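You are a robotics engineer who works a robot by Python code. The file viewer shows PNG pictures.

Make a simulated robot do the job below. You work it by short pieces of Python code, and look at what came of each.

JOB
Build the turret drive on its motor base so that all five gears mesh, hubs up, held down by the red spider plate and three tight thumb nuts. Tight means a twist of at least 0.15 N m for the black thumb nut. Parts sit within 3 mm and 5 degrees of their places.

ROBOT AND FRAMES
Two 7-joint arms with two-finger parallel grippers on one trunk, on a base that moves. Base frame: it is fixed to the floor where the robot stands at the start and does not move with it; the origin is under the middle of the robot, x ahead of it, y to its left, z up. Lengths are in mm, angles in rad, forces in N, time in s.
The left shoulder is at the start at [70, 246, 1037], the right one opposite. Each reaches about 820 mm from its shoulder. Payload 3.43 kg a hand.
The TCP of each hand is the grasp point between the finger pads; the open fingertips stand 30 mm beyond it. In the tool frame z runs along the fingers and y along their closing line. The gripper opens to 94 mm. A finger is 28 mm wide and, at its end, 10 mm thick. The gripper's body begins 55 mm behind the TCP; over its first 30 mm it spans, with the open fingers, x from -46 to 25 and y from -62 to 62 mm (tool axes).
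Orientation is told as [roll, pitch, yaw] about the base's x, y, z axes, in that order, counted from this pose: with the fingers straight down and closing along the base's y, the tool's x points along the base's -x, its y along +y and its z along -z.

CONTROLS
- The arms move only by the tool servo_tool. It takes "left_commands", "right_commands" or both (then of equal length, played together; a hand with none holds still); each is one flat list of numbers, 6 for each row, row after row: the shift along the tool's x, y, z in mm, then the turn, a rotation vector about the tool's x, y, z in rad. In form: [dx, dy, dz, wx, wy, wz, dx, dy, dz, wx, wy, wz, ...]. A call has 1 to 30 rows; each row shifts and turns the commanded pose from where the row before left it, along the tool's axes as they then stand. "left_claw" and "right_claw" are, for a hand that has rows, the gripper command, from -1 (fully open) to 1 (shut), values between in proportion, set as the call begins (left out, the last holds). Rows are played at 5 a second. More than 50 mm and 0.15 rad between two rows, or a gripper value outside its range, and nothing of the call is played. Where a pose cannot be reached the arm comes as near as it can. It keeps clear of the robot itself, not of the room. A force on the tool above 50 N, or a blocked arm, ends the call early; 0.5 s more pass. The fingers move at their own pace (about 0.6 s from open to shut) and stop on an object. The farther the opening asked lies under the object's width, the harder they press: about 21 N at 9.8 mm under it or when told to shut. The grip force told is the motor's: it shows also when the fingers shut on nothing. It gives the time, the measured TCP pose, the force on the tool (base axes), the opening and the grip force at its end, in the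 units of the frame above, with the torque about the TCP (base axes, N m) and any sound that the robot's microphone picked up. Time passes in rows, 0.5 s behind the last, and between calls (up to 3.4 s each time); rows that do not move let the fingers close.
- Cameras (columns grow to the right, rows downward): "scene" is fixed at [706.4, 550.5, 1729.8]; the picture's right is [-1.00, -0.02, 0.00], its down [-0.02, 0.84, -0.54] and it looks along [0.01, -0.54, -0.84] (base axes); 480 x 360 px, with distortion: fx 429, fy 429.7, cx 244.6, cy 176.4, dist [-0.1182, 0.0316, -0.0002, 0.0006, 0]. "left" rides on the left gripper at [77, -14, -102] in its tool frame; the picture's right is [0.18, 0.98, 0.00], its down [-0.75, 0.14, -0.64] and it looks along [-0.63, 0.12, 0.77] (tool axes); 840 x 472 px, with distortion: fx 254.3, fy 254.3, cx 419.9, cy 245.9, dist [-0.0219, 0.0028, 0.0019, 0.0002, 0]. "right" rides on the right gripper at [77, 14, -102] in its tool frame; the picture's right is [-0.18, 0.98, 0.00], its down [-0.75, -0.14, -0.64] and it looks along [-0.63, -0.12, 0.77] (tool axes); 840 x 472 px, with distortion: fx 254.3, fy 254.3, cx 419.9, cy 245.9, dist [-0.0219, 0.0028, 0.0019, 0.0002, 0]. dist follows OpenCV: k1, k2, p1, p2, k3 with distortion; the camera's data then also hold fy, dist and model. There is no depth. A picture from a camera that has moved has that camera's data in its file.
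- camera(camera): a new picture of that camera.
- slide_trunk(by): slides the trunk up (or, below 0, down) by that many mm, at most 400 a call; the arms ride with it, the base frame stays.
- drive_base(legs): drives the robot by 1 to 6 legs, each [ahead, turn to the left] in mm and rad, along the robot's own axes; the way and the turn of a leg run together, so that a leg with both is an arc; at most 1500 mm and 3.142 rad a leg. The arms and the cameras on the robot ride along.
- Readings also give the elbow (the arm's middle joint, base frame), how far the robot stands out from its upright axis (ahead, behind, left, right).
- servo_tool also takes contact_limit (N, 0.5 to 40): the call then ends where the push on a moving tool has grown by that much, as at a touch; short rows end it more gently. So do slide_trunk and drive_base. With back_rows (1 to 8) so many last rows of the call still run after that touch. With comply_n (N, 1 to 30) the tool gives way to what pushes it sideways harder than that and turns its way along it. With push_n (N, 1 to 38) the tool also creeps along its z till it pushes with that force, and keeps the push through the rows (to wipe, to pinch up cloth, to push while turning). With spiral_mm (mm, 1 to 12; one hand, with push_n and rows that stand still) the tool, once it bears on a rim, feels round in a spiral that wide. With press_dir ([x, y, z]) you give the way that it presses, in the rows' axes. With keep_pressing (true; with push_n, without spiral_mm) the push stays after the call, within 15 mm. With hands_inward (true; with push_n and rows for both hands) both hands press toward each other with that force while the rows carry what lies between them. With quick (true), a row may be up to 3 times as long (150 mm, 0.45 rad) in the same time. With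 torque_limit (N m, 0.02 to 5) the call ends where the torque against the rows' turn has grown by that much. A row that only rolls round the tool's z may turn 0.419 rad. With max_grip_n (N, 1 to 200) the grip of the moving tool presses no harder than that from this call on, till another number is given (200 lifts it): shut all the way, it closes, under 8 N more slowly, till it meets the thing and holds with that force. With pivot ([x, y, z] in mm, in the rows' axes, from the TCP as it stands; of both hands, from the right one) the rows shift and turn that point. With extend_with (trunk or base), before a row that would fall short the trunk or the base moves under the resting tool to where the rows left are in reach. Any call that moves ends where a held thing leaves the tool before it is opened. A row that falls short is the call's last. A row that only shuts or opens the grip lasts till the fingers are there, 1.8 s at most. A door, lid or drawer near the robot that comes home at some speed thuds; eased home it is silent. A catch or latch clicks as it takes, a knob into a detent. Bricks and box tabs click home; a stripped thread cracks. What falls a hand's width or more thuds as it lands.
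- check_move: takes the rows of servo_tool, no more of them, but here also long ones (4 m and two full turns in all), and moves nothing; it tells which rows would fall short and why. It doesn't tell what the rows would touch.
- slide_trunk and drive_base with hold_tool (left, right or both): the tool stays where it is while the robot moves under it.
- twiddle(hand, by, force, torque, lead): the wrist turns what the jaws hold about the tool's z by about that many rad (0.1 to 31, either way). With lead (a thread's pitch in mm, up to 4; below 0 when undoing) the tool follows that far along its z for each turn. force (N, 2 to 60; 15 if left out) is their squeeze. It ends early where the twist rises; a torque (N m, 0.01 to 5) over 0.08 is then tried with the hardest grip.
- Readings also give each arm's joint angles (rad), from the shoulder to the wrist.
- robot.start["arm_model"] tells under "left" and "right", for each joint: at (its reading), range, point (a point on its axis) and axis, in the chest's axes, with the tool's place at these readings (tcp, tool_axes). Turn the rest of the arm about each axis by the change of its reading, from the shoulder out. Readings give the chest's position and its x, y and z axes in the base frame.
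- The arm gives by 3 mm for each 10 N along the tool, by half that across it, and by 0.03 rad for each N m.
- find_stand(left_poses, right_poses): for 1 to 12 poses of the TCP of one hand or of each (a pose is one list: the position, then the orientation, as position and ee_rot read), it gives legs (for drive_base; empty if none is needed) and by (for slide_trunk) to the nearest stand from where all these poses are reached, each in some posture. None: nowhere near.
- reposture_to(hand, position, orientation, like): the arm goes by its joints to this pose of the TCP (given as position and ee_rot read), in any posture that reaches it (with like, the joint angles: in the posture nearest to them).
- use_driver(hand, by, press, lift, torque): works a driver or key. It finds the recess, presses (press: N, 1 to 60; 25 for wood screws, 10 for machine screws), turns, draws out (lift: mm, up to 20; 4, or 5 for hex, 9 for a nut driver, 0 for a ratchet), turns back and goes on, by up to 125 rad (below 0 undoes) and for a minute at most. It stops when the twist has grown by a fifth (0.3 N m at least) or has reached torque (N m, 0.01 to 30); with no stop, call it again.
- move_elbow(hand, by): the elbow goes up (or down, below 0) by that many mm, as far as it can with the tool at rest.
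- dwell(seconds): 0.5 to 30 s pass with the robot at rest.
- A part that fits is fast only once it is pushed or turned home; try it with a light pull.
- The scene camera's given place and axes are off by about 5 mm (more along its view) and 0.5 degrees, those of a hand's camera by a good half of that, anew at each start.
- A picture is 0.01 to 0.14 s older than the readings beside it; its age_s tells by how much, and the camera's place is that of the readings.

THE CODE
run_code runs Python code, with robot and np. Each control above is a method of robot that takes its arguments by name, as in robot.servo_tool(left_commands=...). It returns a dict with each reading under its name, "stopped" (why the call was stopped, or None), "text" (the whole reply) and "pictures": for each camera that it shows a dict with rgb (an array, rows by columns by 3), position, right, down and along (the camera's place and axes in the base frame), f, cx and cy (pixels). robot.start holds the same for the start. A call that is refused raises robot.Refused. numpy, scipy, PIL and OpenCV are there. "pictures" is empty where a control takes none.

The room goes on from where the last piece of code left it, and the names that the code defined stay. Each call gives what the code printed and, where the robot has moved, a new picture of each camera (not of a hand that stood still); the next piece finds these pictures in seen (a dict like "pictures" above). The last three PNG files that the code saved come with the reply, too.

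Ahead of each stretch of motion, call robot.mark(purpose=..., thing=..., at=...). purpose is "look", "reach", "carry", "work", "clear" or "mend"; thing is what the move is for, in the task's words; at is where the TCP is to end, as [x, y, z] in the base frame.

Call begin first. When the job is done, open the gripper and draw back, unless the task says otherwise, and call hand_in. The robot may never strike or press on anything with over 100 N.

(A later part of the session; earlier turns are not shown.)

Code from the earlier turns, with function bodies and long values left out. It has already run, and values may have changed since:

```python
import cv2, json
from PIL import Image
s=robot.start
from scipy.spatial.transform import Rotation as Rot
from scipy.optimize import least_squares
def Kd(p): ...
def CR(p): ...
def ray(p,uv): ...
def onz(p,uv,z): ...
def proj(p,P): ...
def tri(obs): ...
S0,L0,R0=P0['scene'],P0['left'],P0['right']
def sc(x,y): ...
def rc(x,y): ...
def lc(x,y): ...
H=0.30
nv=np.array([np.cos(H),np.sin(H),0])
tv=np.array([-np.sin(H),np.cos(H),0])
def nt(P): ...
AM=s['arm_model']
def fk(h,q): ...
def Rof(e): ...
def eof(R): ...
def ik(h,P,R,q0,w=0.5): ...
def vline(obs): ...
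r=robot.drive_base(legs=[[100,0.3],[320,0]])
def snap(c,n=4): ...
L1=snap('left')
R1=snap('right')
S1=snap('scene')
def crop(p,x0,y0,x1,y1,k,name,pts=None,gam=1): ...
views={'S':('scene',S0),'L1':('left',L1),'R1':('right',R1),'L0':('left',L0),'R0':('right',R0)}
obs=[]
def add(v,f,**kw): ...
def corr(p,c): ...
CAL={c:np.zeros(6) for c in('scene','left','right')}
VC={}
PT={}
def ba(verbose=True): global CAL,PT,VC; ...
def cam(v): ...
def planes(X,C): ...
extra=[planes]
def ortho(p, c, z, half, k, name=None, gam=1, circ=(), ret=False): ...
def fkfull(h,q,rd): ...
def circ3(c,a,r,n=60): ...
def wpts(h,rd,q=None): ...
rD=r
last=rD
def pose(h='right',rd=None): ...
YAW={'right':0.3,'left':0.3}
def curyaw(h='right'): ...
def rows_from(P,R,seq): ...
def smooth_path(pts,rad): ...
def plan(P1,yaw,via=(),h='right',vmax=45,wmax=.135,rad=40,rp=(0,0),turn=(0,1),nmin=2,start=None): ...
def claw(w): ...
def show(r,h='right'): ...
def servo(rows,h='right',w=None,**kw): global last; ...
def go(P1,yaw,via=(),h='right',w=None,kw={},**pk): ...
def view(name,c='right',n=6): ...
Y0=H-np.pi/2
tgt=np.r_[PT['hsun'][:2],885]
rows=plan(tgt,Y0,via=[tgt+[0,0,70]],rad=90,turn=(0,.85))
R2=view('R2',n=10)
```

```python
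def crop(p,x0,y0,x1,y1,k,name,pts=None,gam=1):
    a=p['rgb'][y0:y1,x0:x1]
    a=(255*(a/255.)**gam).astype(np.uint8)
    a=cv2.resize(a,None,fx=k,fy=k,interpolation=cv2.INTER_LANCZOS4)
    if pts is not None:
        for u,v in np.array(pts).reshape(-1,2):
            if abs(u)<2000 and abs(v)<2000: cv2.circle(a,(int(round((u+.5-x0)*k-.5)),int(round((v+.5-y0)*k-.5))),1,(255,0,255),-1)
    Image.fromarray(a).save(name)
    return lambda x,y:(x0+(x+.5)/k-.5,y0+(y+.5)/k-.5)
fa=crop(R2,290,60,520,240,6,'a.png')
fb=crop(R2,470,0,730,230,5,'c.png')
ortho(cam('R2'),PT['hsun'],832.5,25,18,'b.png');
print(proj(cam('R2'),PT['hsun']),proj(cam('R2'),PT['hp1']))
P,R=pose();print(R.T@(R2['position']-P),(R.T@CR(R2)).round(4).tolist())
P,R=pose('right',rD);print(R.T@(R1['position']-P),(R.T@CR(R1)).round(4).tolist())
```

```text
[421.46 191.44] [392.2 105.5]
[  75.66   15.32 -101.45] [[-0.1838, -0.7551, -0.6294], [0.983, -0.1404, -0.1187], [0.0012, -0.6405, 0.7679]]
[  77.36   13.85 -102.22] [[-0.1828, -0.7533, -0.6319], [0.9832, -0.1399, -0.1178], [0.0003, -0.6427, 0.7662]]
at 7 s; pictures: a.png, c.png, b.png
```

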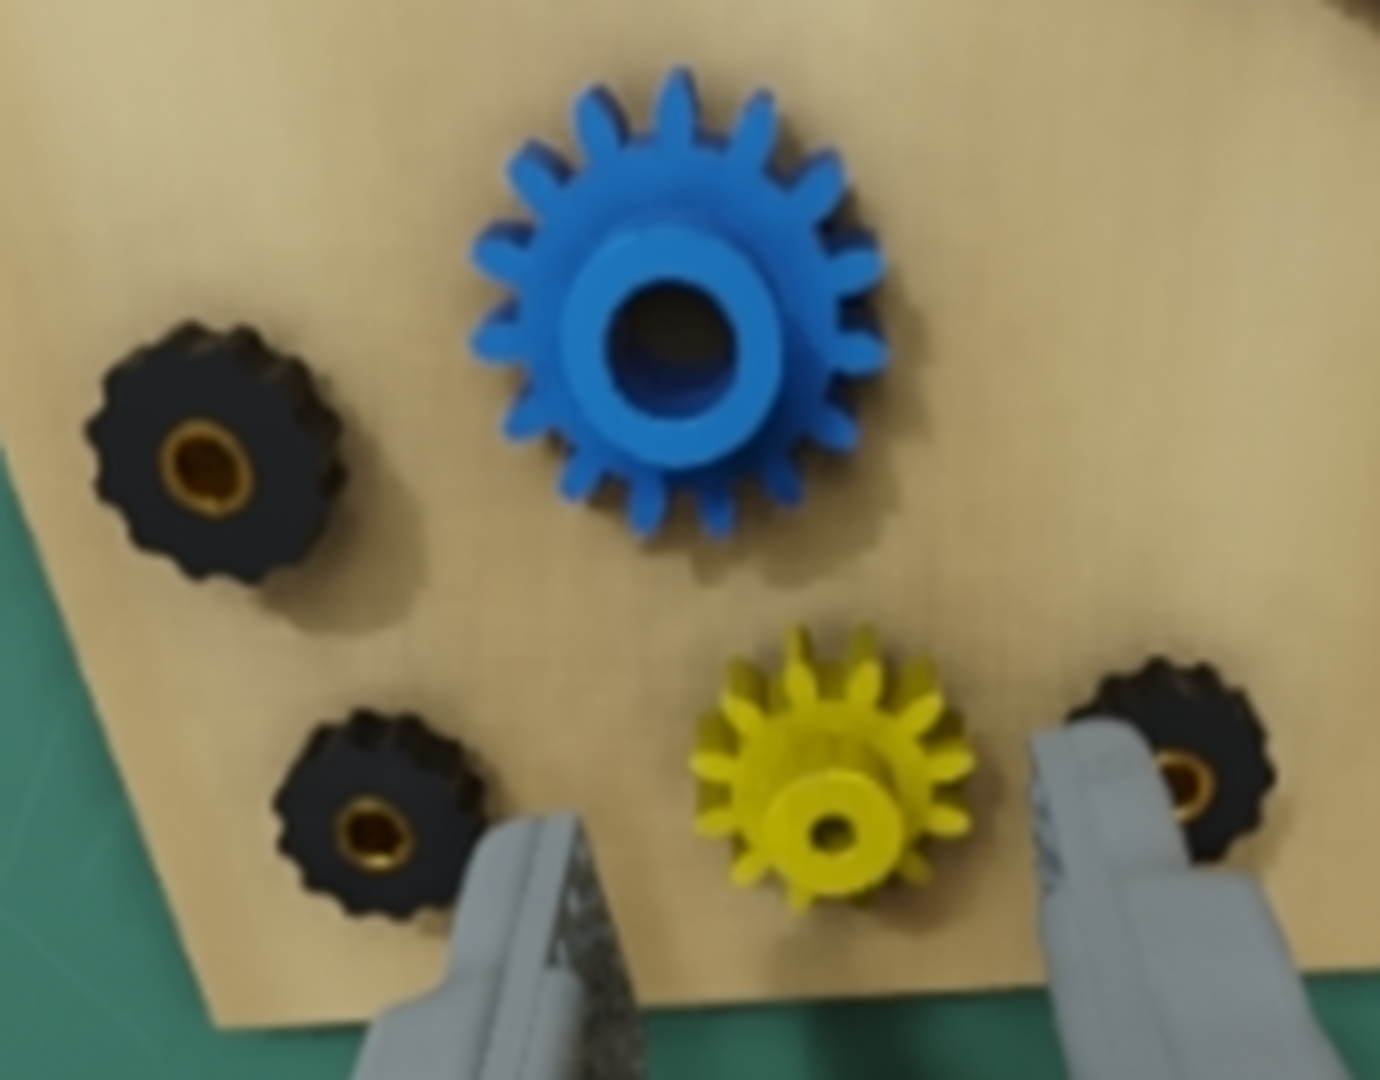

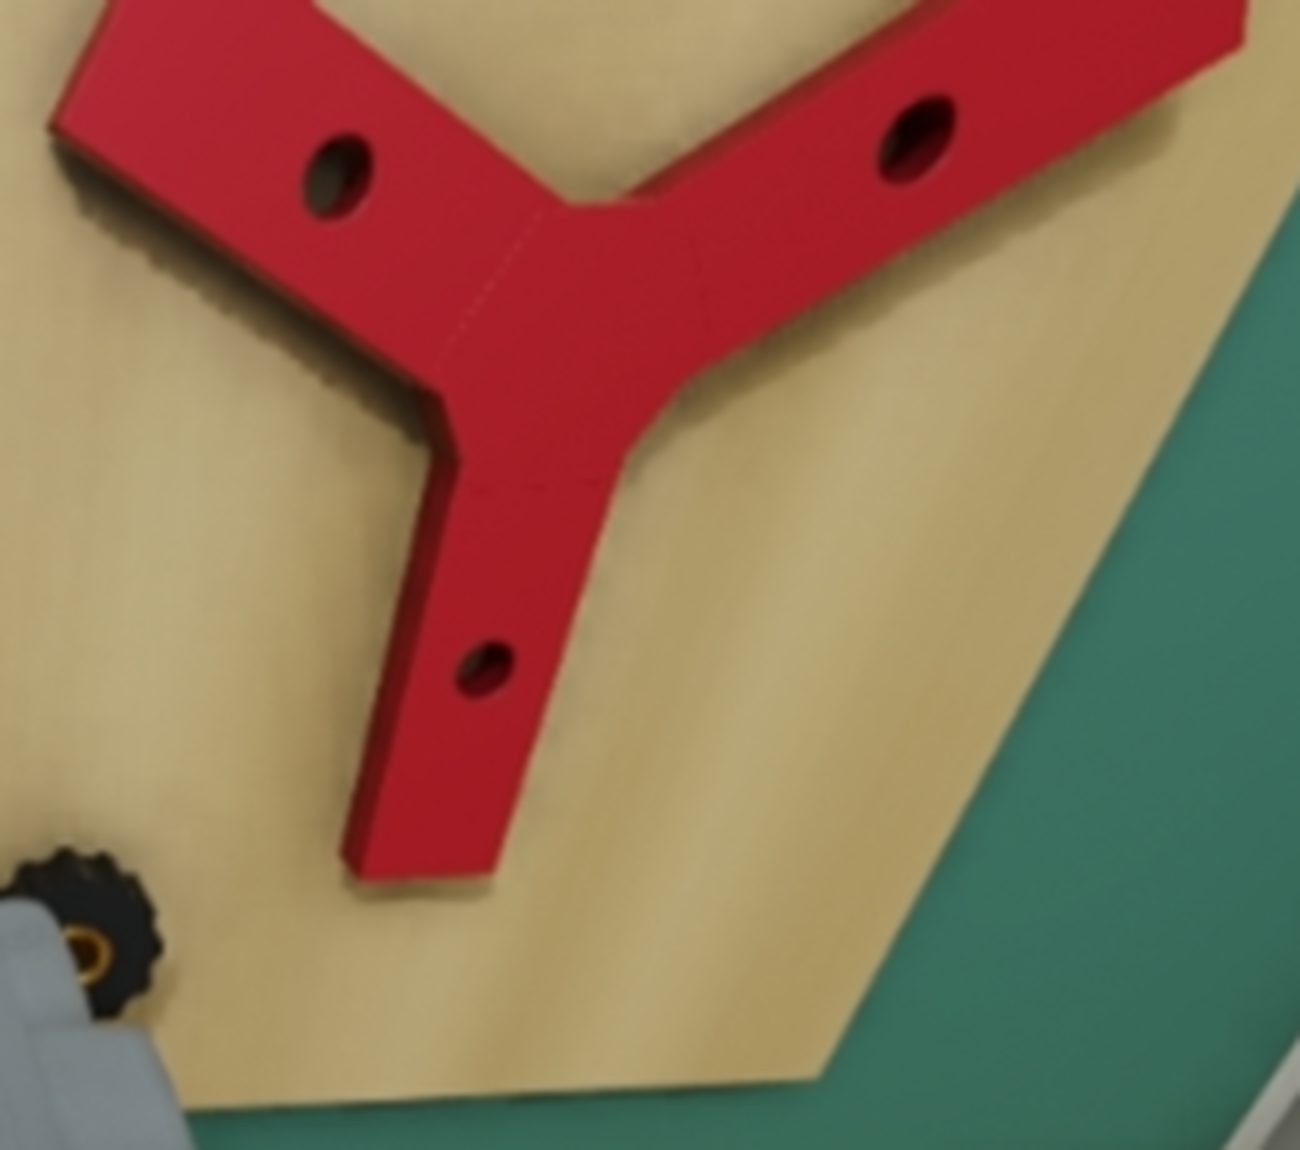

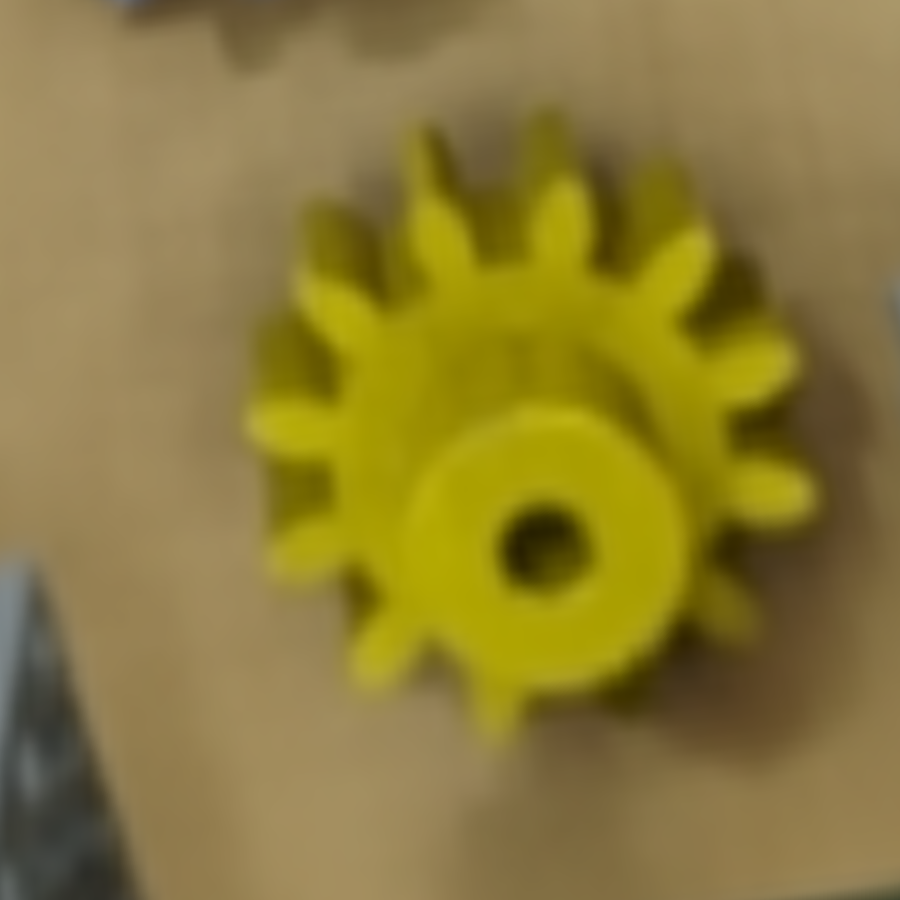

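```python
add('R2',fa,hp1=(672,349),hsun=(832,835),n3=(207,468),n2=(374,834),n1=(1179,787),t1=(217,1028))
add('R2',fb,sh3=(339,176),sh2=(917,139),sh1=(486,670),t4=(818,1077))
MNT={}
for h,p in(('left',L0),('right',R0)):
    P,R=pose(h,s);MNT[h]=(R.T@(p['position']-P),R.T@CR(p));print(MNT[h][0],MNT[h][1].round(4).tolist())
P,R=pose('right',last);p=last['pictures'].get('right');print(last['pictures'].keys())
if p: print(R.T@(p['position']-P),(R.T@CR(p)).round(4).tolist())
def tcp_of(p,h='right'):
    R=Rot.from_matrix(CR(p)@MNT[h][1].T).as_matrix();return p['position']-R@MNT[h][0],R
P,R=tcp_of(R2);print(P,eof(R).round(4).tolist(),tgt,Y0)
for i in range(3):
    P,R=tcp_of(robot.camera(camera='right')['pictures']['right']);print(P,eof(R).round(4).tolist())
print(last['text'])
print(robot.camera(camera='left')['pictures']['left']['position'],L1['position'])
ba()
```

```text
[  77.33  -14.24 -101.47] [[0.1834, -0.7546, -0.63], [0.983, 0.1413, 0.117], [0.0007, -0.6408, 0.7678]]
[  78.1    12.8  -100.95] [[-0.1851, -0.7543, -0.6298], [0.9827, -0.1411, -0.1198], [0.0015, -0.6412, 0.7674]]
dict_keys([])
[ 962.65 -130.98  885.22] [0.0004, 0.0028, -1.2677] [ 961.75 -130.39  885.  ] -1.2707963267948965
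[ 962.65 -130.98  885.22] [0.0004, 0.0028, -1.2677]
[ 962.65 -130.98  885.22] [0.0004, 0.0028, -1.2677]
[ 962.65 -130.98  885.22] [0.0004, 0.0028, -1.2677]
time_s: 7.2
left_position: [769.1, 449.2, 1113.1]
left_ee_rot: [-0.001, -0.002, 0.302]
left_contact_force: [0.0, 0.3, 0.6]
left_wrist_torque: [0.03, -0.03, -0.02]
left_width: 94.1
left_finger_force: 0.0
left_joint angles: [2.962, 0.454, 0.487, 1.679, 0.094, -1.836, 1.065]
left_elbow: [435.8, 496.1, 1295.1]
right_position: [959.4, -129.5, 884.8]
right_ee_rot: [0.0, 0.002, -1.269]
right_contact_force: [-0.5, 0.2, -0.2]
right_wrist_torque: [-0.02, -0.02, 0.05]
right_width: 41.4
right_finger_force: 0.0
right_joint angles: [2.464, 1.307, 0.679, 1.887, 1.201, 1.799, -1.658]
right_elbow: [700.1, -346.1, 1095.1]
right joints allow a turn about the tool's z of: [4.712, -1.396]
trunk travel left (down, up): [-617.0, 223.0]
robot x, y, heading: [406.2, 109.9, 0.301]
stands out: [506.0, 272.0, 436.0, 593.0]
chest position: [407.1, 111.0, 1036.4]
chest axes: [[0.9551, 0.2963, -0.0001], [-0.2963, 0.9551, 0.0002], [0.0001, -0.0002, 1.0]]
[ 699.9  413.1 1215.2] [ 701.4  413.8 1214.7]
S rms 0.23 [('C', array([-0.6,  0. ]))]
L1 rms 0.18 [('lowB', array([-0.8, -0.1]))]
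R1 rms 0.26 [('t4', array([ 0.1, -0.7])), ('n1', array([-0.1,  1.1]))]
L0 rms 0.3 []
R0 rms 0.2 []
R2 rms 0.08 []
scene [ 6.14 -3.71 -4.92] [-0.31  0.24 -0.27]
left [-2.06  1.02 -0.53] [-0.04  0.2   0.08]
right [-3.75 -2.25  0.32] [ 0.   -0.07  0.07]
A [819.78 188.82 859.48]
B [786.67 294.46 859.46]
C [891.9  327.49 859.49]
D [925.7  222.18 859.48]
hp1 [941.22 -87.89 829.68]
hp2 [899.19 -12.93 829.67]
hp3 [876.78  59.39 829.69]
hsun [ 962.92 -136.37  831.13]
la1 [954.74  23.04 828.71]
la2 [945.39  34.01 828.69]
lb1 [988.9  155.75 828.71]
lb2 [1002.23  157.79  828.7 ]
lc1 [1086.59   59.47  828.71]
lc2 [1082.37   46.61  828.72]
lowA [807.82 164.39 806.54]
lowB [762.75 307.38 806.17]
n1 [1003.96 -131.05  820.23]
n2 [ 908.68 -148.5   820.28]
n3 [ 893.54 -106.82  820.27]
sh1 [1045.28  -87.63  816.57]
sh2 [1064.73  -32.36  816.57]
sh3 [1007.18  -42.95  816.57]
shaft [856.02 258.25 877.81]
t1 [ 881.36 -190.63  807.67]
t2 [821.31 133.74 807.63]
t3 [1076.63  180.2   807.65]
t4 [1136.63 -143.82  807.63]
tipF [878.46 283.3  897.35]
tipN [823.39 265.46 897.4 ]
tipR [866.14 226.01 897.38]
at 7 s; pictures: none, as the robot has not moved
```

```python
ms=[]
for rd,p in((s,R0),(rD,R1),(last,R2)):
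    P,R=pose('right',rd);ms.append((R.T@(p['position']-P),R.T@CR(p)))
Mi=np.diag([1,-1,1.])
for rd,p in((s,L0),(rD,L1)):
    P,R=pose('left',rd);ms.append((Mi@R.T@(p['position']-P),Mi@R.T@CR(p)@np.diag([-1,1,1.])))
mp=np.mean([m[0] for m in ms],0);mR=Rot.from_matrix([m[1] for m in ms]).mean().as_matrix()
print(mp,mR.round(4).tolist())
MNT['right']=(np.array([77.1,14,-101.6]),mR)
def toolcam(p,c=None):
    q=dict(p);q['position']=MNT['right'][0];q['right'],q['down'],q['along']=MNT['right'][1].T
    return corr(q,CAL['right'] if c is None else c)
def fpts(w): return [[x,sy*w/2,z] for sy in(1,-1) for x in(-14,14) for z in range(-50,31,5)]+[[x,sy*w/2,30] for sy in(1,-1) for x in range(-14,15,2)]
f1=crop(R1,260,160,640,350,4,'a.png',proj(toolcam(R1,np.zeros(6)),fpts(94.1)),gam=.7)
f2=crop(R2,320,170,550,320,7,'b.png',proj(toolcam(R2,np.zeros(6)),fpts(41.4)),gam=.7)
f3=crop(L1,220,150,620,350,4,'c.png',gam=.6)
```

```text
[  77.07   13.84 -101.64] [[-0.184, -0.7541, -0.6304], [0.9829, -0.1406, -0.1187], [0.0009, -0.6415, 0.7671]]
at 7 s; pictures: a.png, b.png, c.png
```

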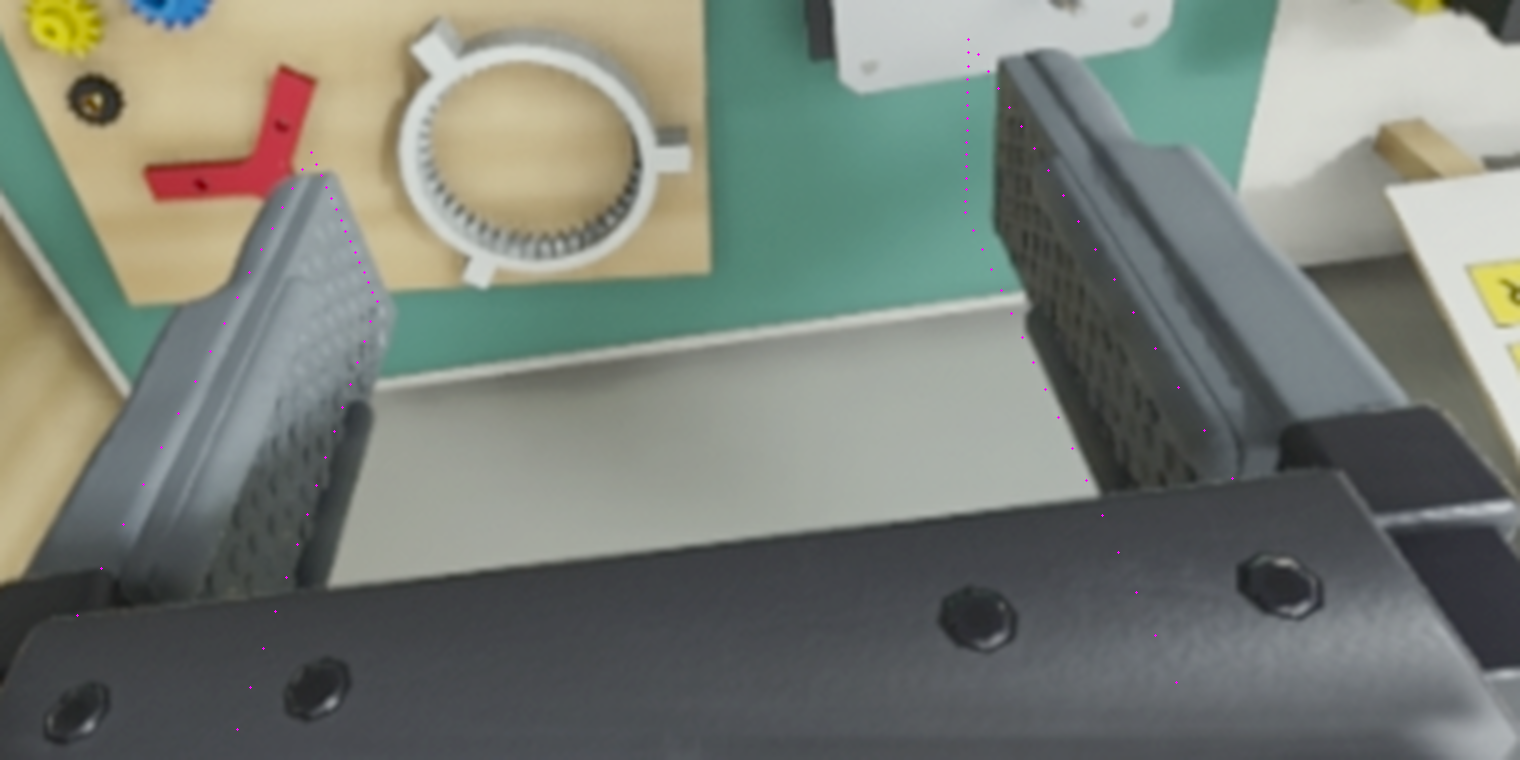

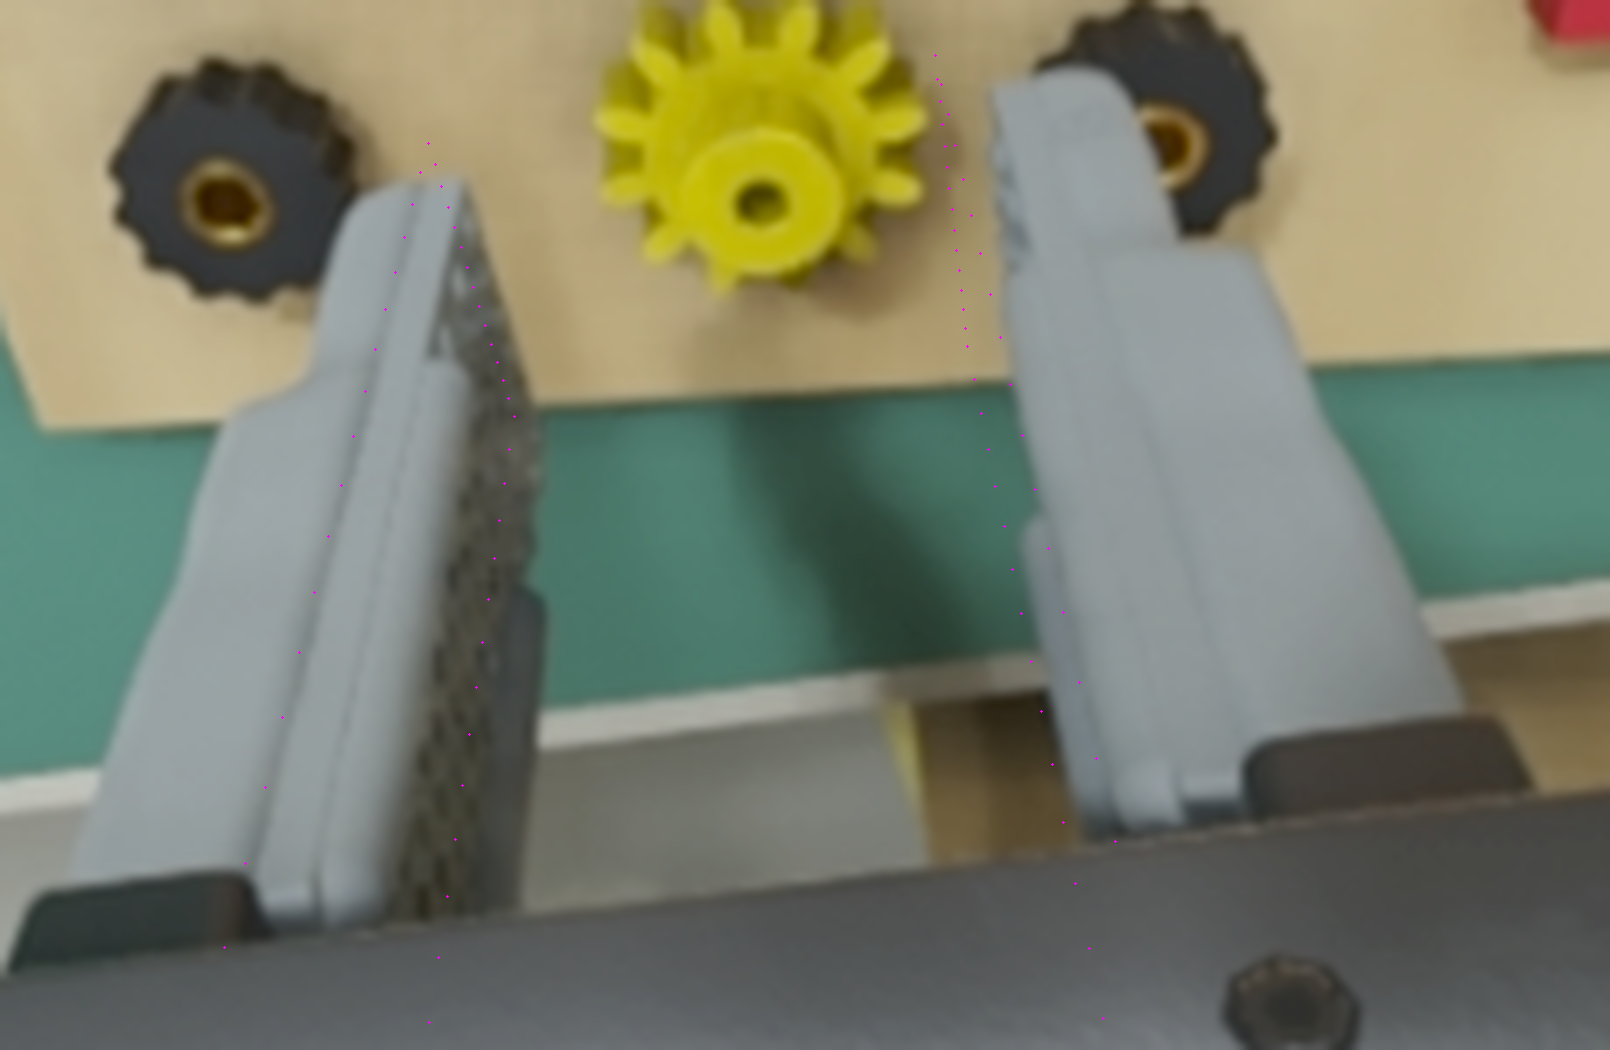

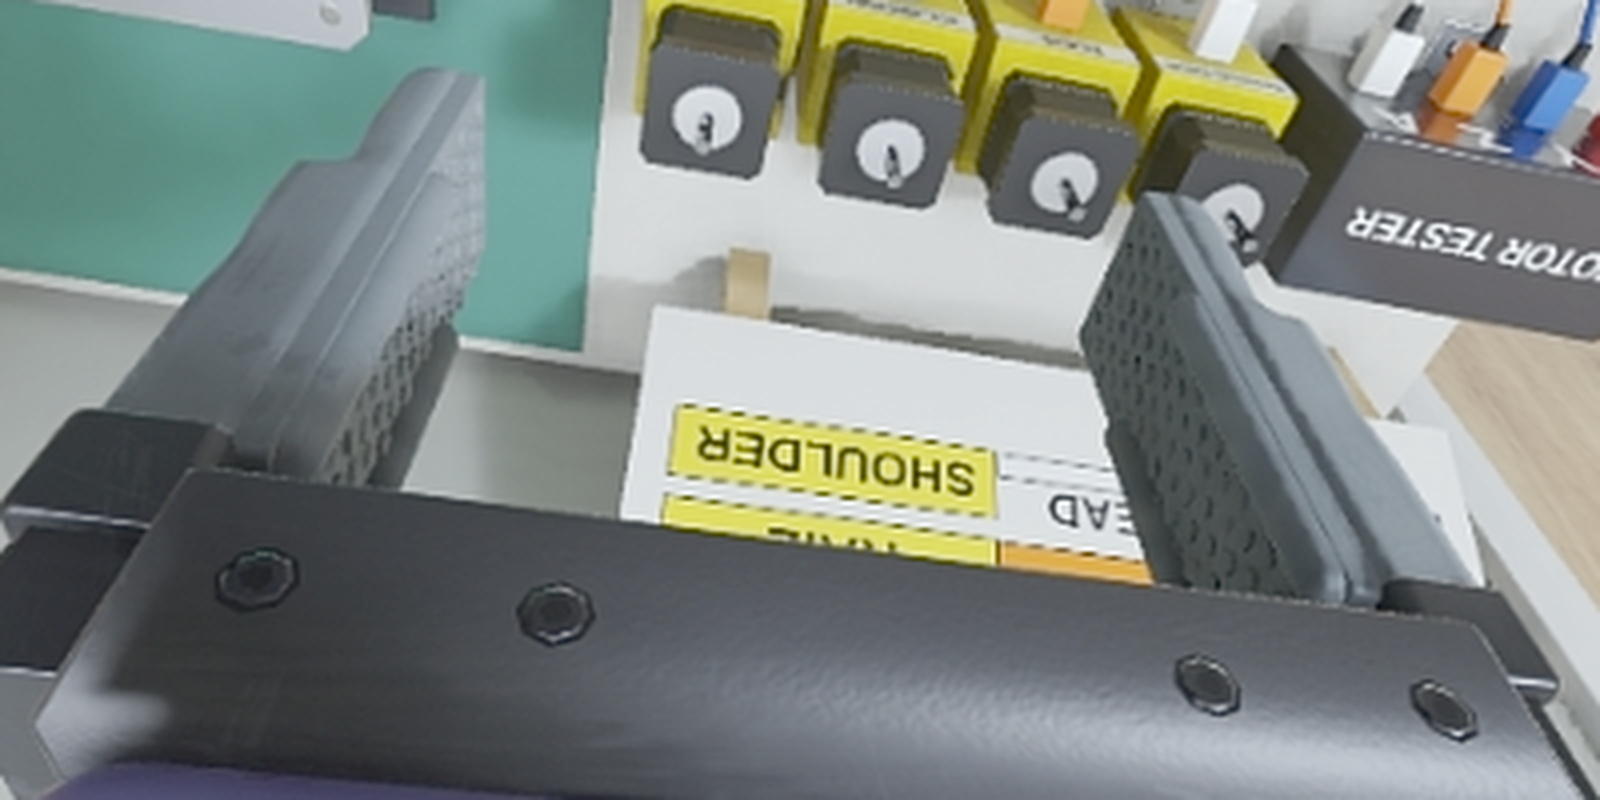

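```python
MNT['left']=(Mi@MNT['right'][0],Mi@mR@np.diag([-1,1,1.]))
def toolcam(p,c=None,h='right'):
    q=dict(p);q['position']=MNT[h][0];q['right'],q['down'],q['along']=MNT[h][1].T
    return corr(q,CAL[h] if c is None else c)
FO={'right':[(1,-1,94.1,f1(330,173)),(-1,-1,94.1,f1(397,315)),(1,1,94.1,f1(999,58)),(-1,1,94.1,f1(993,226)),(1,-1,41.4,f2(463,180)),(-1,-1,41.4,f2(544,440)),(1,1,41.4,f2(992,88))],
    'left':[(1,-1,94.1,f3(483,77)),(-1,-1,94.1,f3(485,247)),(1,1,94.1,f3(1144,192)),(-1,1,94.1,f3(1080,338))]}
SO={'right':np.array([f1(76,712),f1(317,689),f1(978,619),f1(1280,585)]),'left':np.array([f3(258,579),f3(556,613),f3(1207,685),f3(1443,710)])}
G=np.array([13.5,0,30,25,-60,40,22.])
def fing(C,G):
    o=[(G[0]-13.7)/.5,G[1]/.5,(G[2]-30)/.3,(G[3]-25)/3]
    for h in FO:
        c=toolcam(R1,C[h],h)
        P=[[sx*G[0],sy*(w/2+G[1]),G[2]] for sx,sy,w,uv in FO[h]]
        o+=list(((proj(c,P)-np.array([f[3] for f in FO[h]]))/np.array([[.3,.5 if f[0]>0 else 1.] for f in FO[h]])).ravel())
        o+=list((proj(c,[[G[3],y,G[4]] for y in(-G[5],-G[6],G[6],G[5])])-SO[h]).ravel()/.3)
    return np.array(o)
def fuse(p,h):
    # mean of the camera's and the TCP's reading
    if p.get('fused'): return
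    P,R=pose(h,p['rd']);p['position']=(p['position']+P+R@MNT[h][0])/2
    p['right'],p['down'],p['along']=Rot.from_matrix([CR(p),R@MNT[h][1]]).mean().as_matrix().T;p['fused']=1
L1['rd']=R1['rd']=rD;L0['rd']=R0['rd']={k:v for k,v in s.items() if k!='pictures'}
for v,(c,p) in views.items():
    if c!='scene': fuse(p,c)
def view(name,c='right',n=8):
    p=snap(c,n);p['rd']={k:v for k,v in last.items() if k!='pictures'}
    if c!='scene': fuse(p,c)
    views[name]=(c,p);return p
def ba(verbose=True):
    global CAL,VC,PT,G
    names=sorted({k for v,k,u in obs if sum(o[1]==k for o in obs)>1});vs=[v for v in views if any(o[0]==v for o in obs)];cs=list(CAL)
    X0=[PT[k] if k in PT else tri([(views[v][1],u) for v,kk,u in obs if kk==k])[0] for k in names]
    O={v:([names.index(k) for vv,k,u in obs if vv==v and k in names],np.array([u for vv,k,u in obs if vv==v and k in names])) for v in vs}
    sg={'scene':np.array([5,5,8,.009,.009,.009]),'left':np.array([2.5,2.5,4,.004,.004,.004]),'right':np.array([2.5,2.5,4,.004,.004,.004])}
    def un(x): return dict(zip(cs,x[:18].reshape(3,6))),dict(zip(vs,x[18:18+6*len(vs)].reshape(-1,6))),x[18+6*len(vs):-7].reshape(-1,3),x[-7:]
    def f(x,rep=False):
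        C,V,X,g=un(x);res=[fing(C,g)]
        if rep: print('fingers',res[0].round(1))
        for v in vs:
            c,p=views[v]
            if len(O[v][0]):
                e=proj(corr(corr(p,C[c]),V[v]),X[O[v][0]])-O[v][1]
                if rep: print(v,'rms',np.sqrt((e**2).mean()).round(2),V[v][:3],np.degrees(V[v][3:]),[(names[i],ee.round(1)) for i,ee in zip(O[v][0],e) if np.abs(ee).max()>.6])
                res.append(e.ravel()/.25)
            res.append(V[v]/(np.array([.6,.6,.6,.001,.001,.001])*(2 if v in('L0','R0') else 1)))
        for c in cs: res.append(C[c]/sg[c])
        for g in extra: res.append(np.ravel(g(dict(zip(names,X)),C)))
        return np.concatenate(res)
    x0=np.r_[np.concatenate([CAL[c] for c in cs]),np.concatenate([VC.get(v,np.zeros(6)) for v in vs]),np.ravel(X0),G]
    r=least_squares(f,x0,loss='soft_l1',f_scale=2,x_scale='jac')
    CAL,VC_,X,G=un(r.x);VC.update(VC_);PT=dict(zip(names,X))
    if verbose:
        f(r.x,True);print('G',G)
        for c in cs: print(c,CAL[c][:3],np.degrees(CAL[c][3:]))
        print('; '.join(k+' '+str(PT[k]) for k in names))
def dims(X,C):
    o=[]
    for g in(('sh1','sh2','sh3'),('tipN','tipR','tipF')):
        for i in range(3): o.append((np.linalg.norm(X[g[i]]-X[g[i-1]])-33.75*3**.5)/.08)
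    return np.array(o)
extra=[planes,dims];ba()
c=cam('R2')
print('tcp',c['position']-CR(c)@CR(toolcam(R2)).T@toolcam(R2)['position'])
z=PT['hp1'][2]
A_=[ortho(c,PT[k],z+dz,24,12,circ=[(*PT[k][:2],rr) for rr in rs]) for k,dz,rs in(('hp1',0,(6.2,10.5)),('hp1',-10,(21.25,15.6)),('hsun',0,(2.6,8)),('hsun',-10,(17.5,11.9)))]
Image.fromarray(np.vstack([np.hstack(A_[:2]),np.hstack(A_[2:])])).save('a.png')
```

```text
fingers [ 0.1  1.6 -0.  -0.3  1.6 -0.8 -2.   0.2  0.3  0.   0.2 -0.2  0.6 -0.6  0.4  0.1 -1.2  0.2 -0.   1.  -0.2 -0.4  0.2 -0.5 -0.1  0.2 -0.2  0.5 -0.5 -0.   1.3
  0.1 -0.6 -0.1 -0.2  0.2  0.3  0.  -0.  -0.3 -0.2 -0.1]
S rms 0.23 [ 0.08 -0.06 -0.02] [-0.  0. -0.] [('C', array([-0.6, -0. ]))]
L1 rms 0.19 [0.29 0.31 0.06] [-0.    0.03  0.01] [('lowB', array([-0.7, -0.1]))]
R1 rms 0.26 [ 0.08 -0.07  0.54] [ 0.  0. -0.] [('t4', array([ 0.1, -0.6])), ('n1', array([-0. ,  1.1]))]
L0 rms 0.28 [-0.1   0.39 -0.94] [-0.05 -0.02  0.02] []
R0 rms 0.2 [-0.59  0.27 -0.11] [-0.04 -0.06 -0.08] []
R2 rms 0.08 [-0.26  0.14  0.2 ] [-0.01  0.01  0.02] []
G [ 13.73   0.81  30.    24.06 -63.33  39.34  21.58]
scene [ 7.1  -4.41 -3.42] [-0.35  0.2  -0.28]
left [-2.33  0.2  -0.93] [-0.11  0.22  0.06]
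right [-3.44 -2.49 -0.61] [-0.04 -0.07  0.03]
A [819.19 188.89 860.43]; B [786.13 294.2  860.41]; C [891.07 327.14 860.45]; D [924.8  222.14 860.44]; hp1 [940.43 -87.1  830.57]; hp2 [898.51 -12.36 830.55]; hp3 [876.12  59.76 830.58]; hsun [ 962.13 -135.56  831.98]; la1 [953.87  23.57 829.7 ]; la2 [944.53  34.52 829.68]; lb1 [987.88 155.9  829.71]; lb2 [1001.18  157.94  829.69]; lc1 [1085.37   59.88  829.7 ]; lc2 [1081.17   47.06  829.71]; lowA [807.31 164.48 807.52]; lowB [762.3  307.09 807.28]; n1 [1003.09 -130.18  821.23]; n2 [ 907.97 -147.62  821.29]; n3 [ 892.85 -106.01  821.27]; sh1 [1044.16  -86.75  817.63]; sh2 [1063.67  -31.66  817.59]; sh3 [1006.21  -42.26  817.6 ]; shaft [855.32 258.1  878.67]; t1 [ 880.69 -189.76  808.68]; t2 [820.77 133.93 808.63]; t3 [1075.44  180.28  808.66]; t4 [1135.55 -142.91  808.64]; tipF [878.05 283.03 898.09]; tipN [822.37 265.36 898.19]; tipR [865.5  225.93 898.15]
tcp [ 960.02 -130.2   884.62]
at 7 s; pictures: a.png
```

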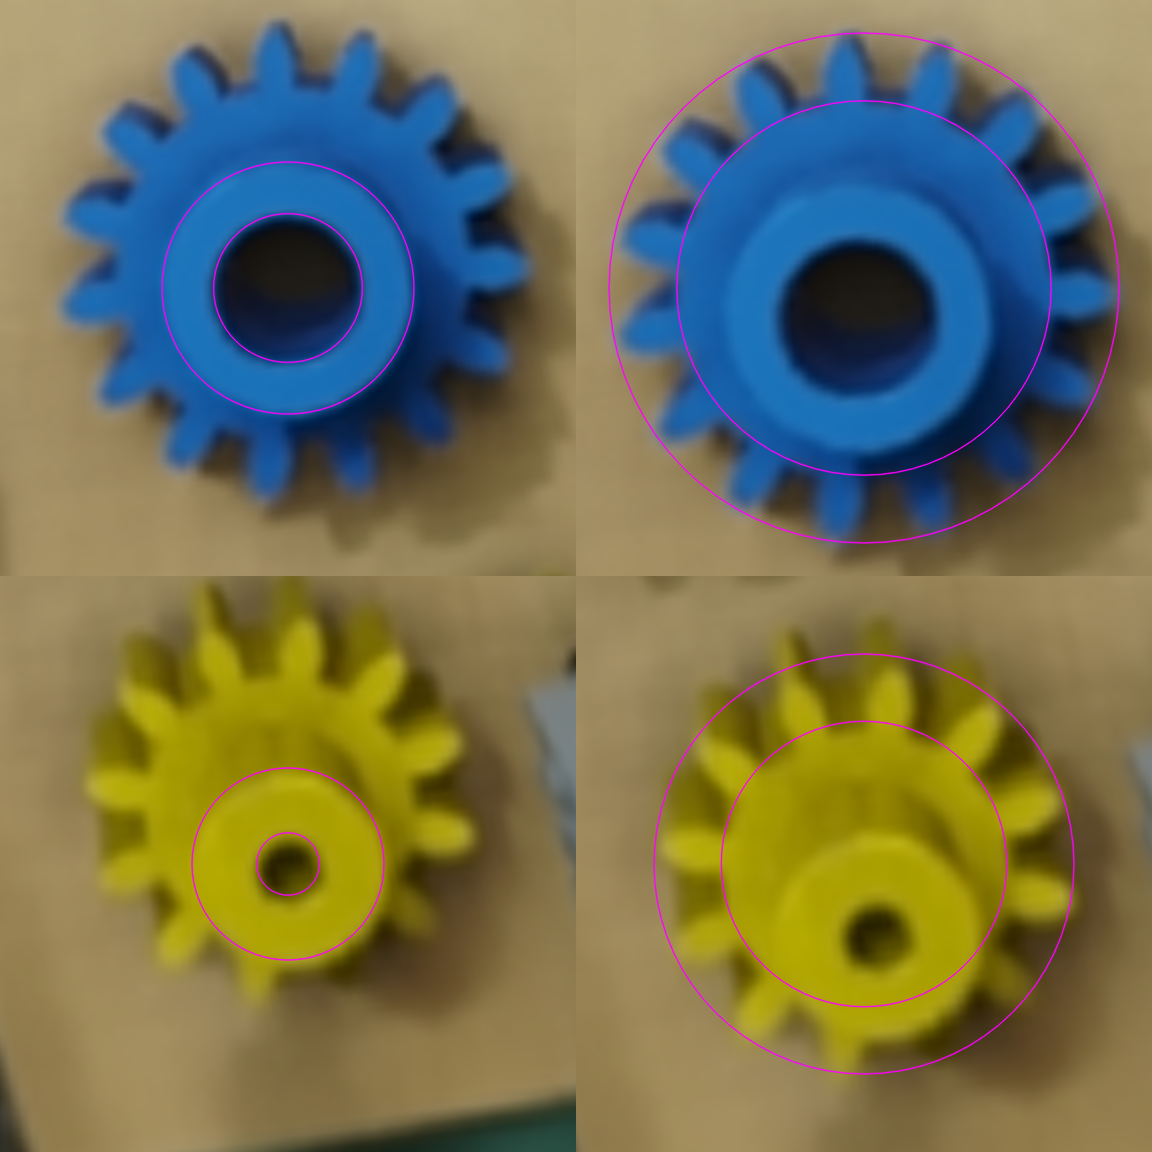

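```python
def tcp_c(c,h='right'):
    t=toolcam(R2,None,h);R=Rot.from_matrix(CR(c)@CR(t).T).as_matrix();return c['position']-R@t['position'],R
ZT=808.6
sunP=onz(cam('R2'),fa(832,835),831);print(sunP)
go(np.r_[sunP[:2],852.5],Y0,via=[np.r_[sunP[:2],870]],start=tcp_c(cam('R2')),w=29,vmax=10,rad=8)
R3=view('R3')
fa=crop(R3,300,20,560,260,5,'a.png',proj(cam('R3'),np.array(list(PT.values()))))
```

```text
[ 962.24 -136.09  831.  ]
t 8.7 P [962.1, -136.4, 853.5] e [0.0, 0.002, -1.271] F [-0.6, 0.2, -0.4] T [0.01, 0.04, -0.04] w 28.4 g 0.0 q7 -1.63 | stop: None ["right joints allow a turn about the tool's z of: [4.538, -1.396]"]
at 9 s; pictures: scene, right, a.png
```

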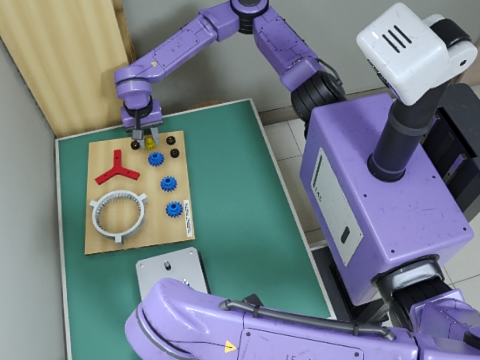

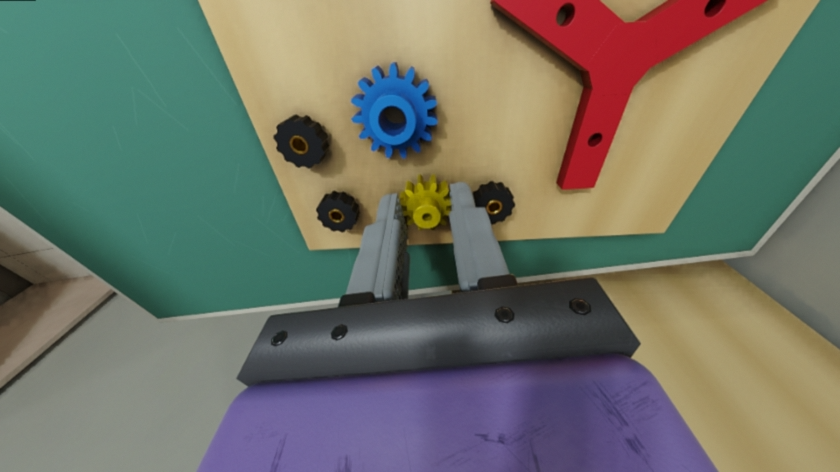

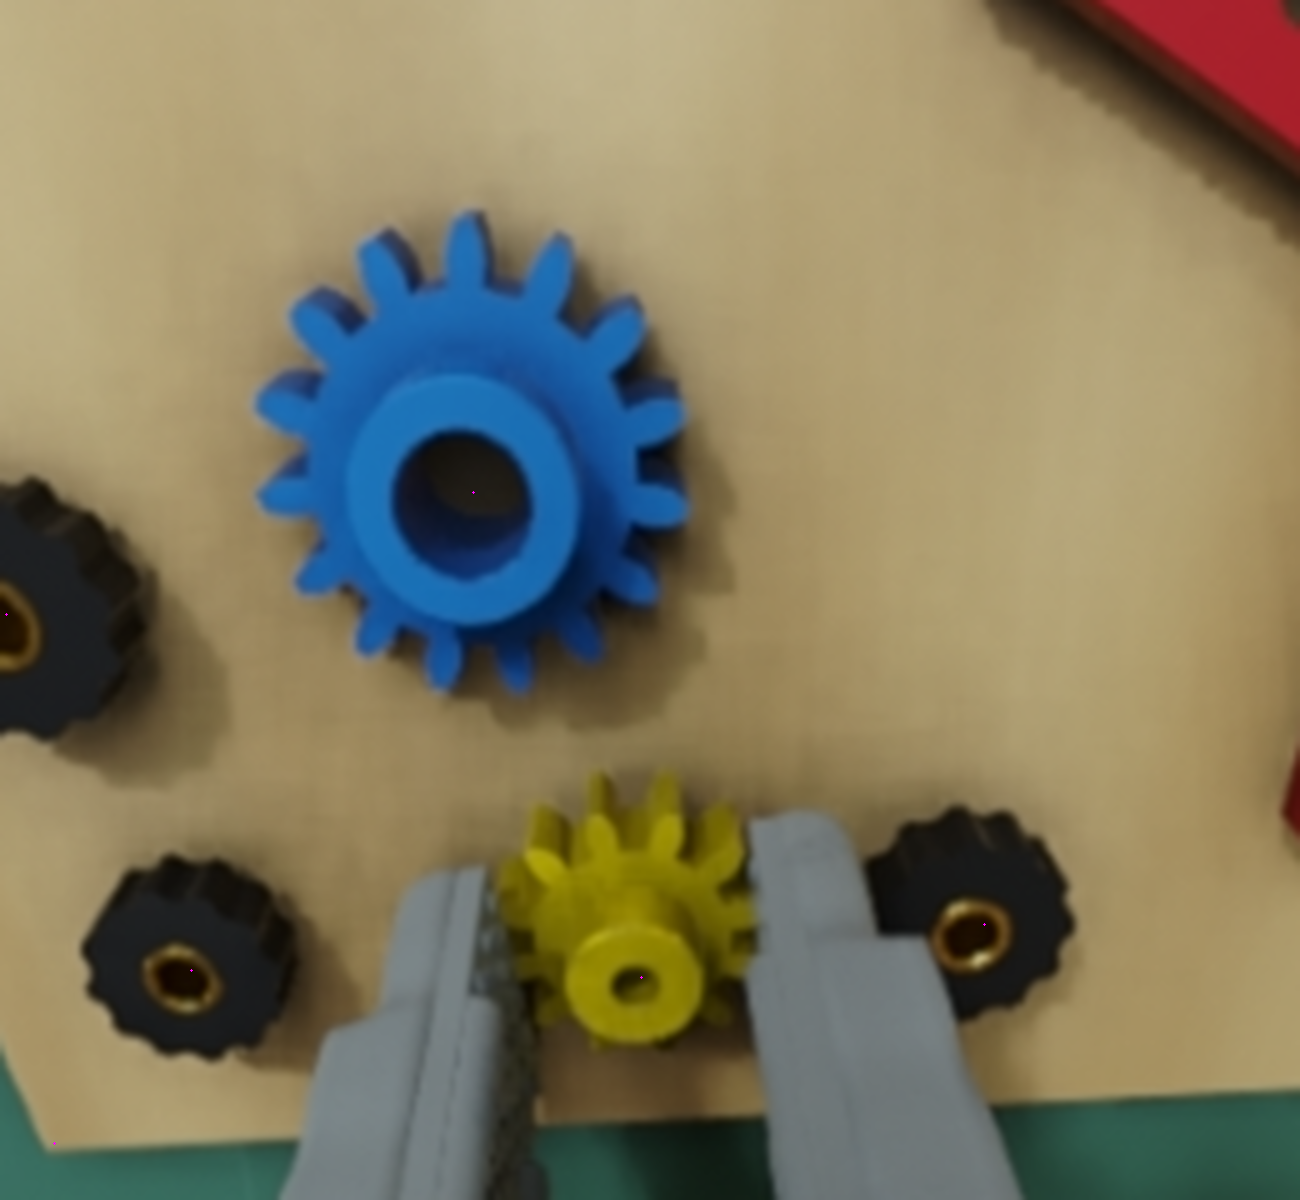

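```python
from scipy.ndimage import map_coordinates,gaussian_filter,gaussian_filter1d
def snapf(c,n):
    a=np.mean([robot.camera(camera=c)['pictures'][c]['rgb'].astype(float) for i in range(n)],0);return a
import time;t0=time.time()
R3['f32']=snapf('right',30);R3['rgb']=R3['f32'].round().astype(np.uint8);print(time.time()-t0)
LUM=np.array([.299,.587,.114])
def samp(p,P,wt=LUM):
    im=p.get('f32',p['rgb']).astype(float)@np.array(wt);uv=proj(p,P)
    return map_coordinates(im,[uv[...,1],uv[...,0]],order=3,mode='nearest')
def edge_r(p,c,z,r0,dr,sign,wt=LUM,th=None):
    th=np.radians(np.arange(0,360,10)) if th is None else th;rs=np.linspace(r0-dr,r0+dr,81)
    P=np.stack([c[0]+np.outer(np.cos(th),rs),c[1]+np.outer(np.sin(th),rs),np.full((len(th),81),z)],-1)
    g=np.gradient(samp(p,P,wt),axis=1);g=np.abs(g) if sign==0 else g*sign
    i=g.argmax(1);return th,rs[i],g.max(1)
def fitc(p,c,z,r0,dr,sign,wt=LUM,th=None):
    c=np.array(c[:2],float)
    for it in range(4):
        t,r,g=edge_r(p,c,z,r0,dr,sign,wt,th)
        Q=c+np.c_[np.cos(t),np.sin(t)]*r[:,None]
        x=least_squares(lambda x:np.linalg.norm(Q-x[:2],axis=1)-x[2],[*c,r0],loss='soft_l1',f_scale=.1)
        c=x.x[:2];r0=x.x[2]
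    return np.r_[c,z],r0,np.sqrt((x.fun**2).mean())
add('R3',fa,hp1=(462,503),hsun=(634,984),n1=(971,935),n2=(183,978),t1=(47,1152))
add('R3',lambda x,y:(x,y),n3=(298.5,144.5),sh3=(565,14),sh1=(595,139),t4=(665,232))
def refine(v,k,r0,dr,sign,wt=LUM,th=None):
    for i,o in enumerate(obs):
        if o[0]==v and o[1]==k:
            c=cam(v);z=PT[k][2];X,r,e=fitc(c,onz(c,o[2],z),z,r0,dr,sign,wt,th);uv=proj(c,X)
            print(v,k,'r',round(r,2),'rms',round(e,2),'shift',uv-o[2])
            if np.linalg.norm(uv-o[2])<1.5: obs[i]=(v,k,uv)
for v in('R2','R3'):
    refine(v,'hp1',6.1,1.2,1)
    for k in('sh1','sh2','sh3'): refine(v,k,2.8,1.2,1)
    refine(v,'hsun',7.9,1.,-1)
ba()
c=cam('R3');print('tcp',tcp_c(c)[0])
t,r_,g=edge_r(c,PT['hsun'],PT['hsun'][2],2.5,1.2,1);print(np.c_[np.degrees(t),r_,g].T)
def deconv(a,sig=.8,k=.004):
    a=(a/255.)**2.2;pad=16;b=np.pad(a,((pad,pad),(pad,pad),(0,0)),'reflect')
    fy,fx=np.meshgrid(np.fft.fftfreq(b.shape[0]),np.fft.fftfreq(b.shape[1]),indexing='ij');Hh=np.exp(-2*np.pi**2*sig**2*(fx**2+fy**2))
    o=np.real(np.fft.ifft2(np.fft.fft2(b,axes=(0,1))*(Hh*(1+k)/(Hh**2+k))[...,None],axes=(0,1)))[pad:-pad,pad:-pad]
    return (np.clip(o,0,1)**(1/2.2)*255).round().astype(np.uint8)
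c2=dict(c);c2['rgb']=deconv(R3['f32'])
Image.fromarray(np.hstack([ortho(cc,PT['hsun'],PT['hsun'][2],10,35,circ=[(*PT['hsun'][:2],2.7)]*j) for cc,j in((c,0),(c2,1))])).save('a.png')
```

```text
10.729769229888916
R2 hp1 r 6.2 rms 0.07 shift [-0.17  0.39]
R2 sh1 r 3.45 rms 0.07 shift [-0.32 -0.06]
R2 sh2 r 3.49 rms 0.07 shift [-0.18  0.32]
R2 sh3 r 3.5 rms 0.06 shift [-0.3   0.29]
R2 hsun r 7.97 rms 0.27 shift [ 0.05 -0.21]
R3 hp1 r 6.3 rms 0.07 shift [-0.02  0.59]
R3 sh1 r 3.47 rms 0.07 shift [-0.55  0.42]
R3 sh3 r 3.57 rms 0.06 shift [0.16 0.42]
R3 hsun r 7.99 rms 0.17 shift [-0.08  0.11]
fingers [ 0.1  1.8  0.  -0.3  1.8 -0.7 -1.7  0.2  0.3  0.   0.2 -0.2  0.5 -0.5  0.3  0.2 -0.8  0.1 -0.   1.  -0.2 -0.3  0.1 -0.4 -0.1  0.2  0.   0.5 -0.3  0.   1.3
  0.1 -0.6 -0.  -0.2  0.2  0.2  0.  -0.1 -0.4 -0.2 -0.1]
S rms 0.23 [ 0.09 -0.06 -0.02] [-0.  0. -0.] [('C', array([-0.6, -0. ]))]
L1 rms 0.19 [ 0.15  0.27 -0.04] [0.   0.02 0.01] [('lowB', array([-0.7, -0.1]))]
R1 rms 0.25 [ 0.05 -0.11  0.36] [ 0.01  0.   -0.  ] [('n1', array([-0.2,  0.9]))]
L0 rms 0.28 [-0.1   0.45 -1.04] [-0.06 -0.03  0.01] []
R0 rms 0.21 [-0.52  0.3  -0.2 ] [-0.05 -0.05 -0.09] []
R2 rms 0.24 [-0.66  0.55  0.05] [-0.02  0.01  0.03] [('n1', array([-1., -0.]))]
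R3 rms 0.12 [ 0.54 -0.72  0.19] [ 0.01 -0.01 -0.  ] []
G [ 13.77   0.9   30.    24.1  -63.51  39.46  21.65]
scene [ 7.43 -4.68 -3.32] [-0.34  0.2  -0.25]
left [-2.33  0.22 -1.29] [-0.12  0.21  0.06]
right [-3.4  -2.49 -0.96] [-0.06 -0.1   0.04]
A [818.88 188.67 861.04]; B [785.87 293.94 861.02]; C [890.76 326.82 861.06]; D [924.43 221.87 861.05]; hp1 [940.   -87.43 831.15]; hp2 [898.11 -12.56 831.14]; hp3 [875.75  59.56 831.17]; hsun [ 961.81 -135.92  831.81]; la1 [953.45  23.37 830.33]; la2 [944.11  34.33 830.31]; lb1 [987.47 155.63 830.34]; lb2 [1000.77  157.66  830.32]; lc1 [1084.91   59.61  830.33]; lc2 [1080.71   46.8   830.34]; lowA [807.   164.29 808.2 ]; lowB [762.07 306.82 807.92]; n1 [1002.21 -130.5   821.8 ]; n2 [ 907.53 -147.71  821.85]; n3 [ 892.34 -106.15  821.88]; sh1 [1043.69  -87.05  818.15]; sh2 [1063.29  -31.97  818.15]; sh3 [1005.8   -42.54  818.15]; shaft [855.   257.83 879.26]; t1 [ 880.26 -189.82  809.54]; t2 [820.41 133.82 809.48]; t3 [1074.87  180.02  809.52]; t4 [1135.09 -142.89  809.55]; tipF [877.75 282.76 898.66]; tipN [822.06 265.11 898.77]; tipR [865.18 225.66 898.72]
tcp [ 962.42 -136.56  852.78]
[[  0.    10.    20.    30.    40.    50.    60.    70.    80.    90.   100.   110.   120.   130.   140.   150.   160.   170.   180.   190.   200.   210.
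  220.   230.   240.   250.   260.   270.   280.   290.   300.   310.   320.   330.   340.   350.  ]
 [  2.98   2.98   2.95   2.92   2.8    2.71   2.65   2.59   2.59   2.59   2.56   2.56   2.53   2.53   2.53   2.53   2.5    2.56   2.59   2.59   2.65   2.65
    2.65   2.68   2.71   2.77   2.68   2.59   2.59   2.59   2.62   2.74   2.92   2.95   2.98   3.01]
 [  1.35   1.46   1.45   1.37   1.44   1.62   1.77   1.84   1.9    1.95   2.02   2.08   2.16   2.29   2.38   2.48   2.54   2.61   2.68   2.65   2.45   2.2
    2.01   1.78   1.53   1.33   1.21   1.25   1.23   1.08   0.89   0.75   0.78   0.89   1.01   1.22]]
at 9 s; pictures: a.png
```

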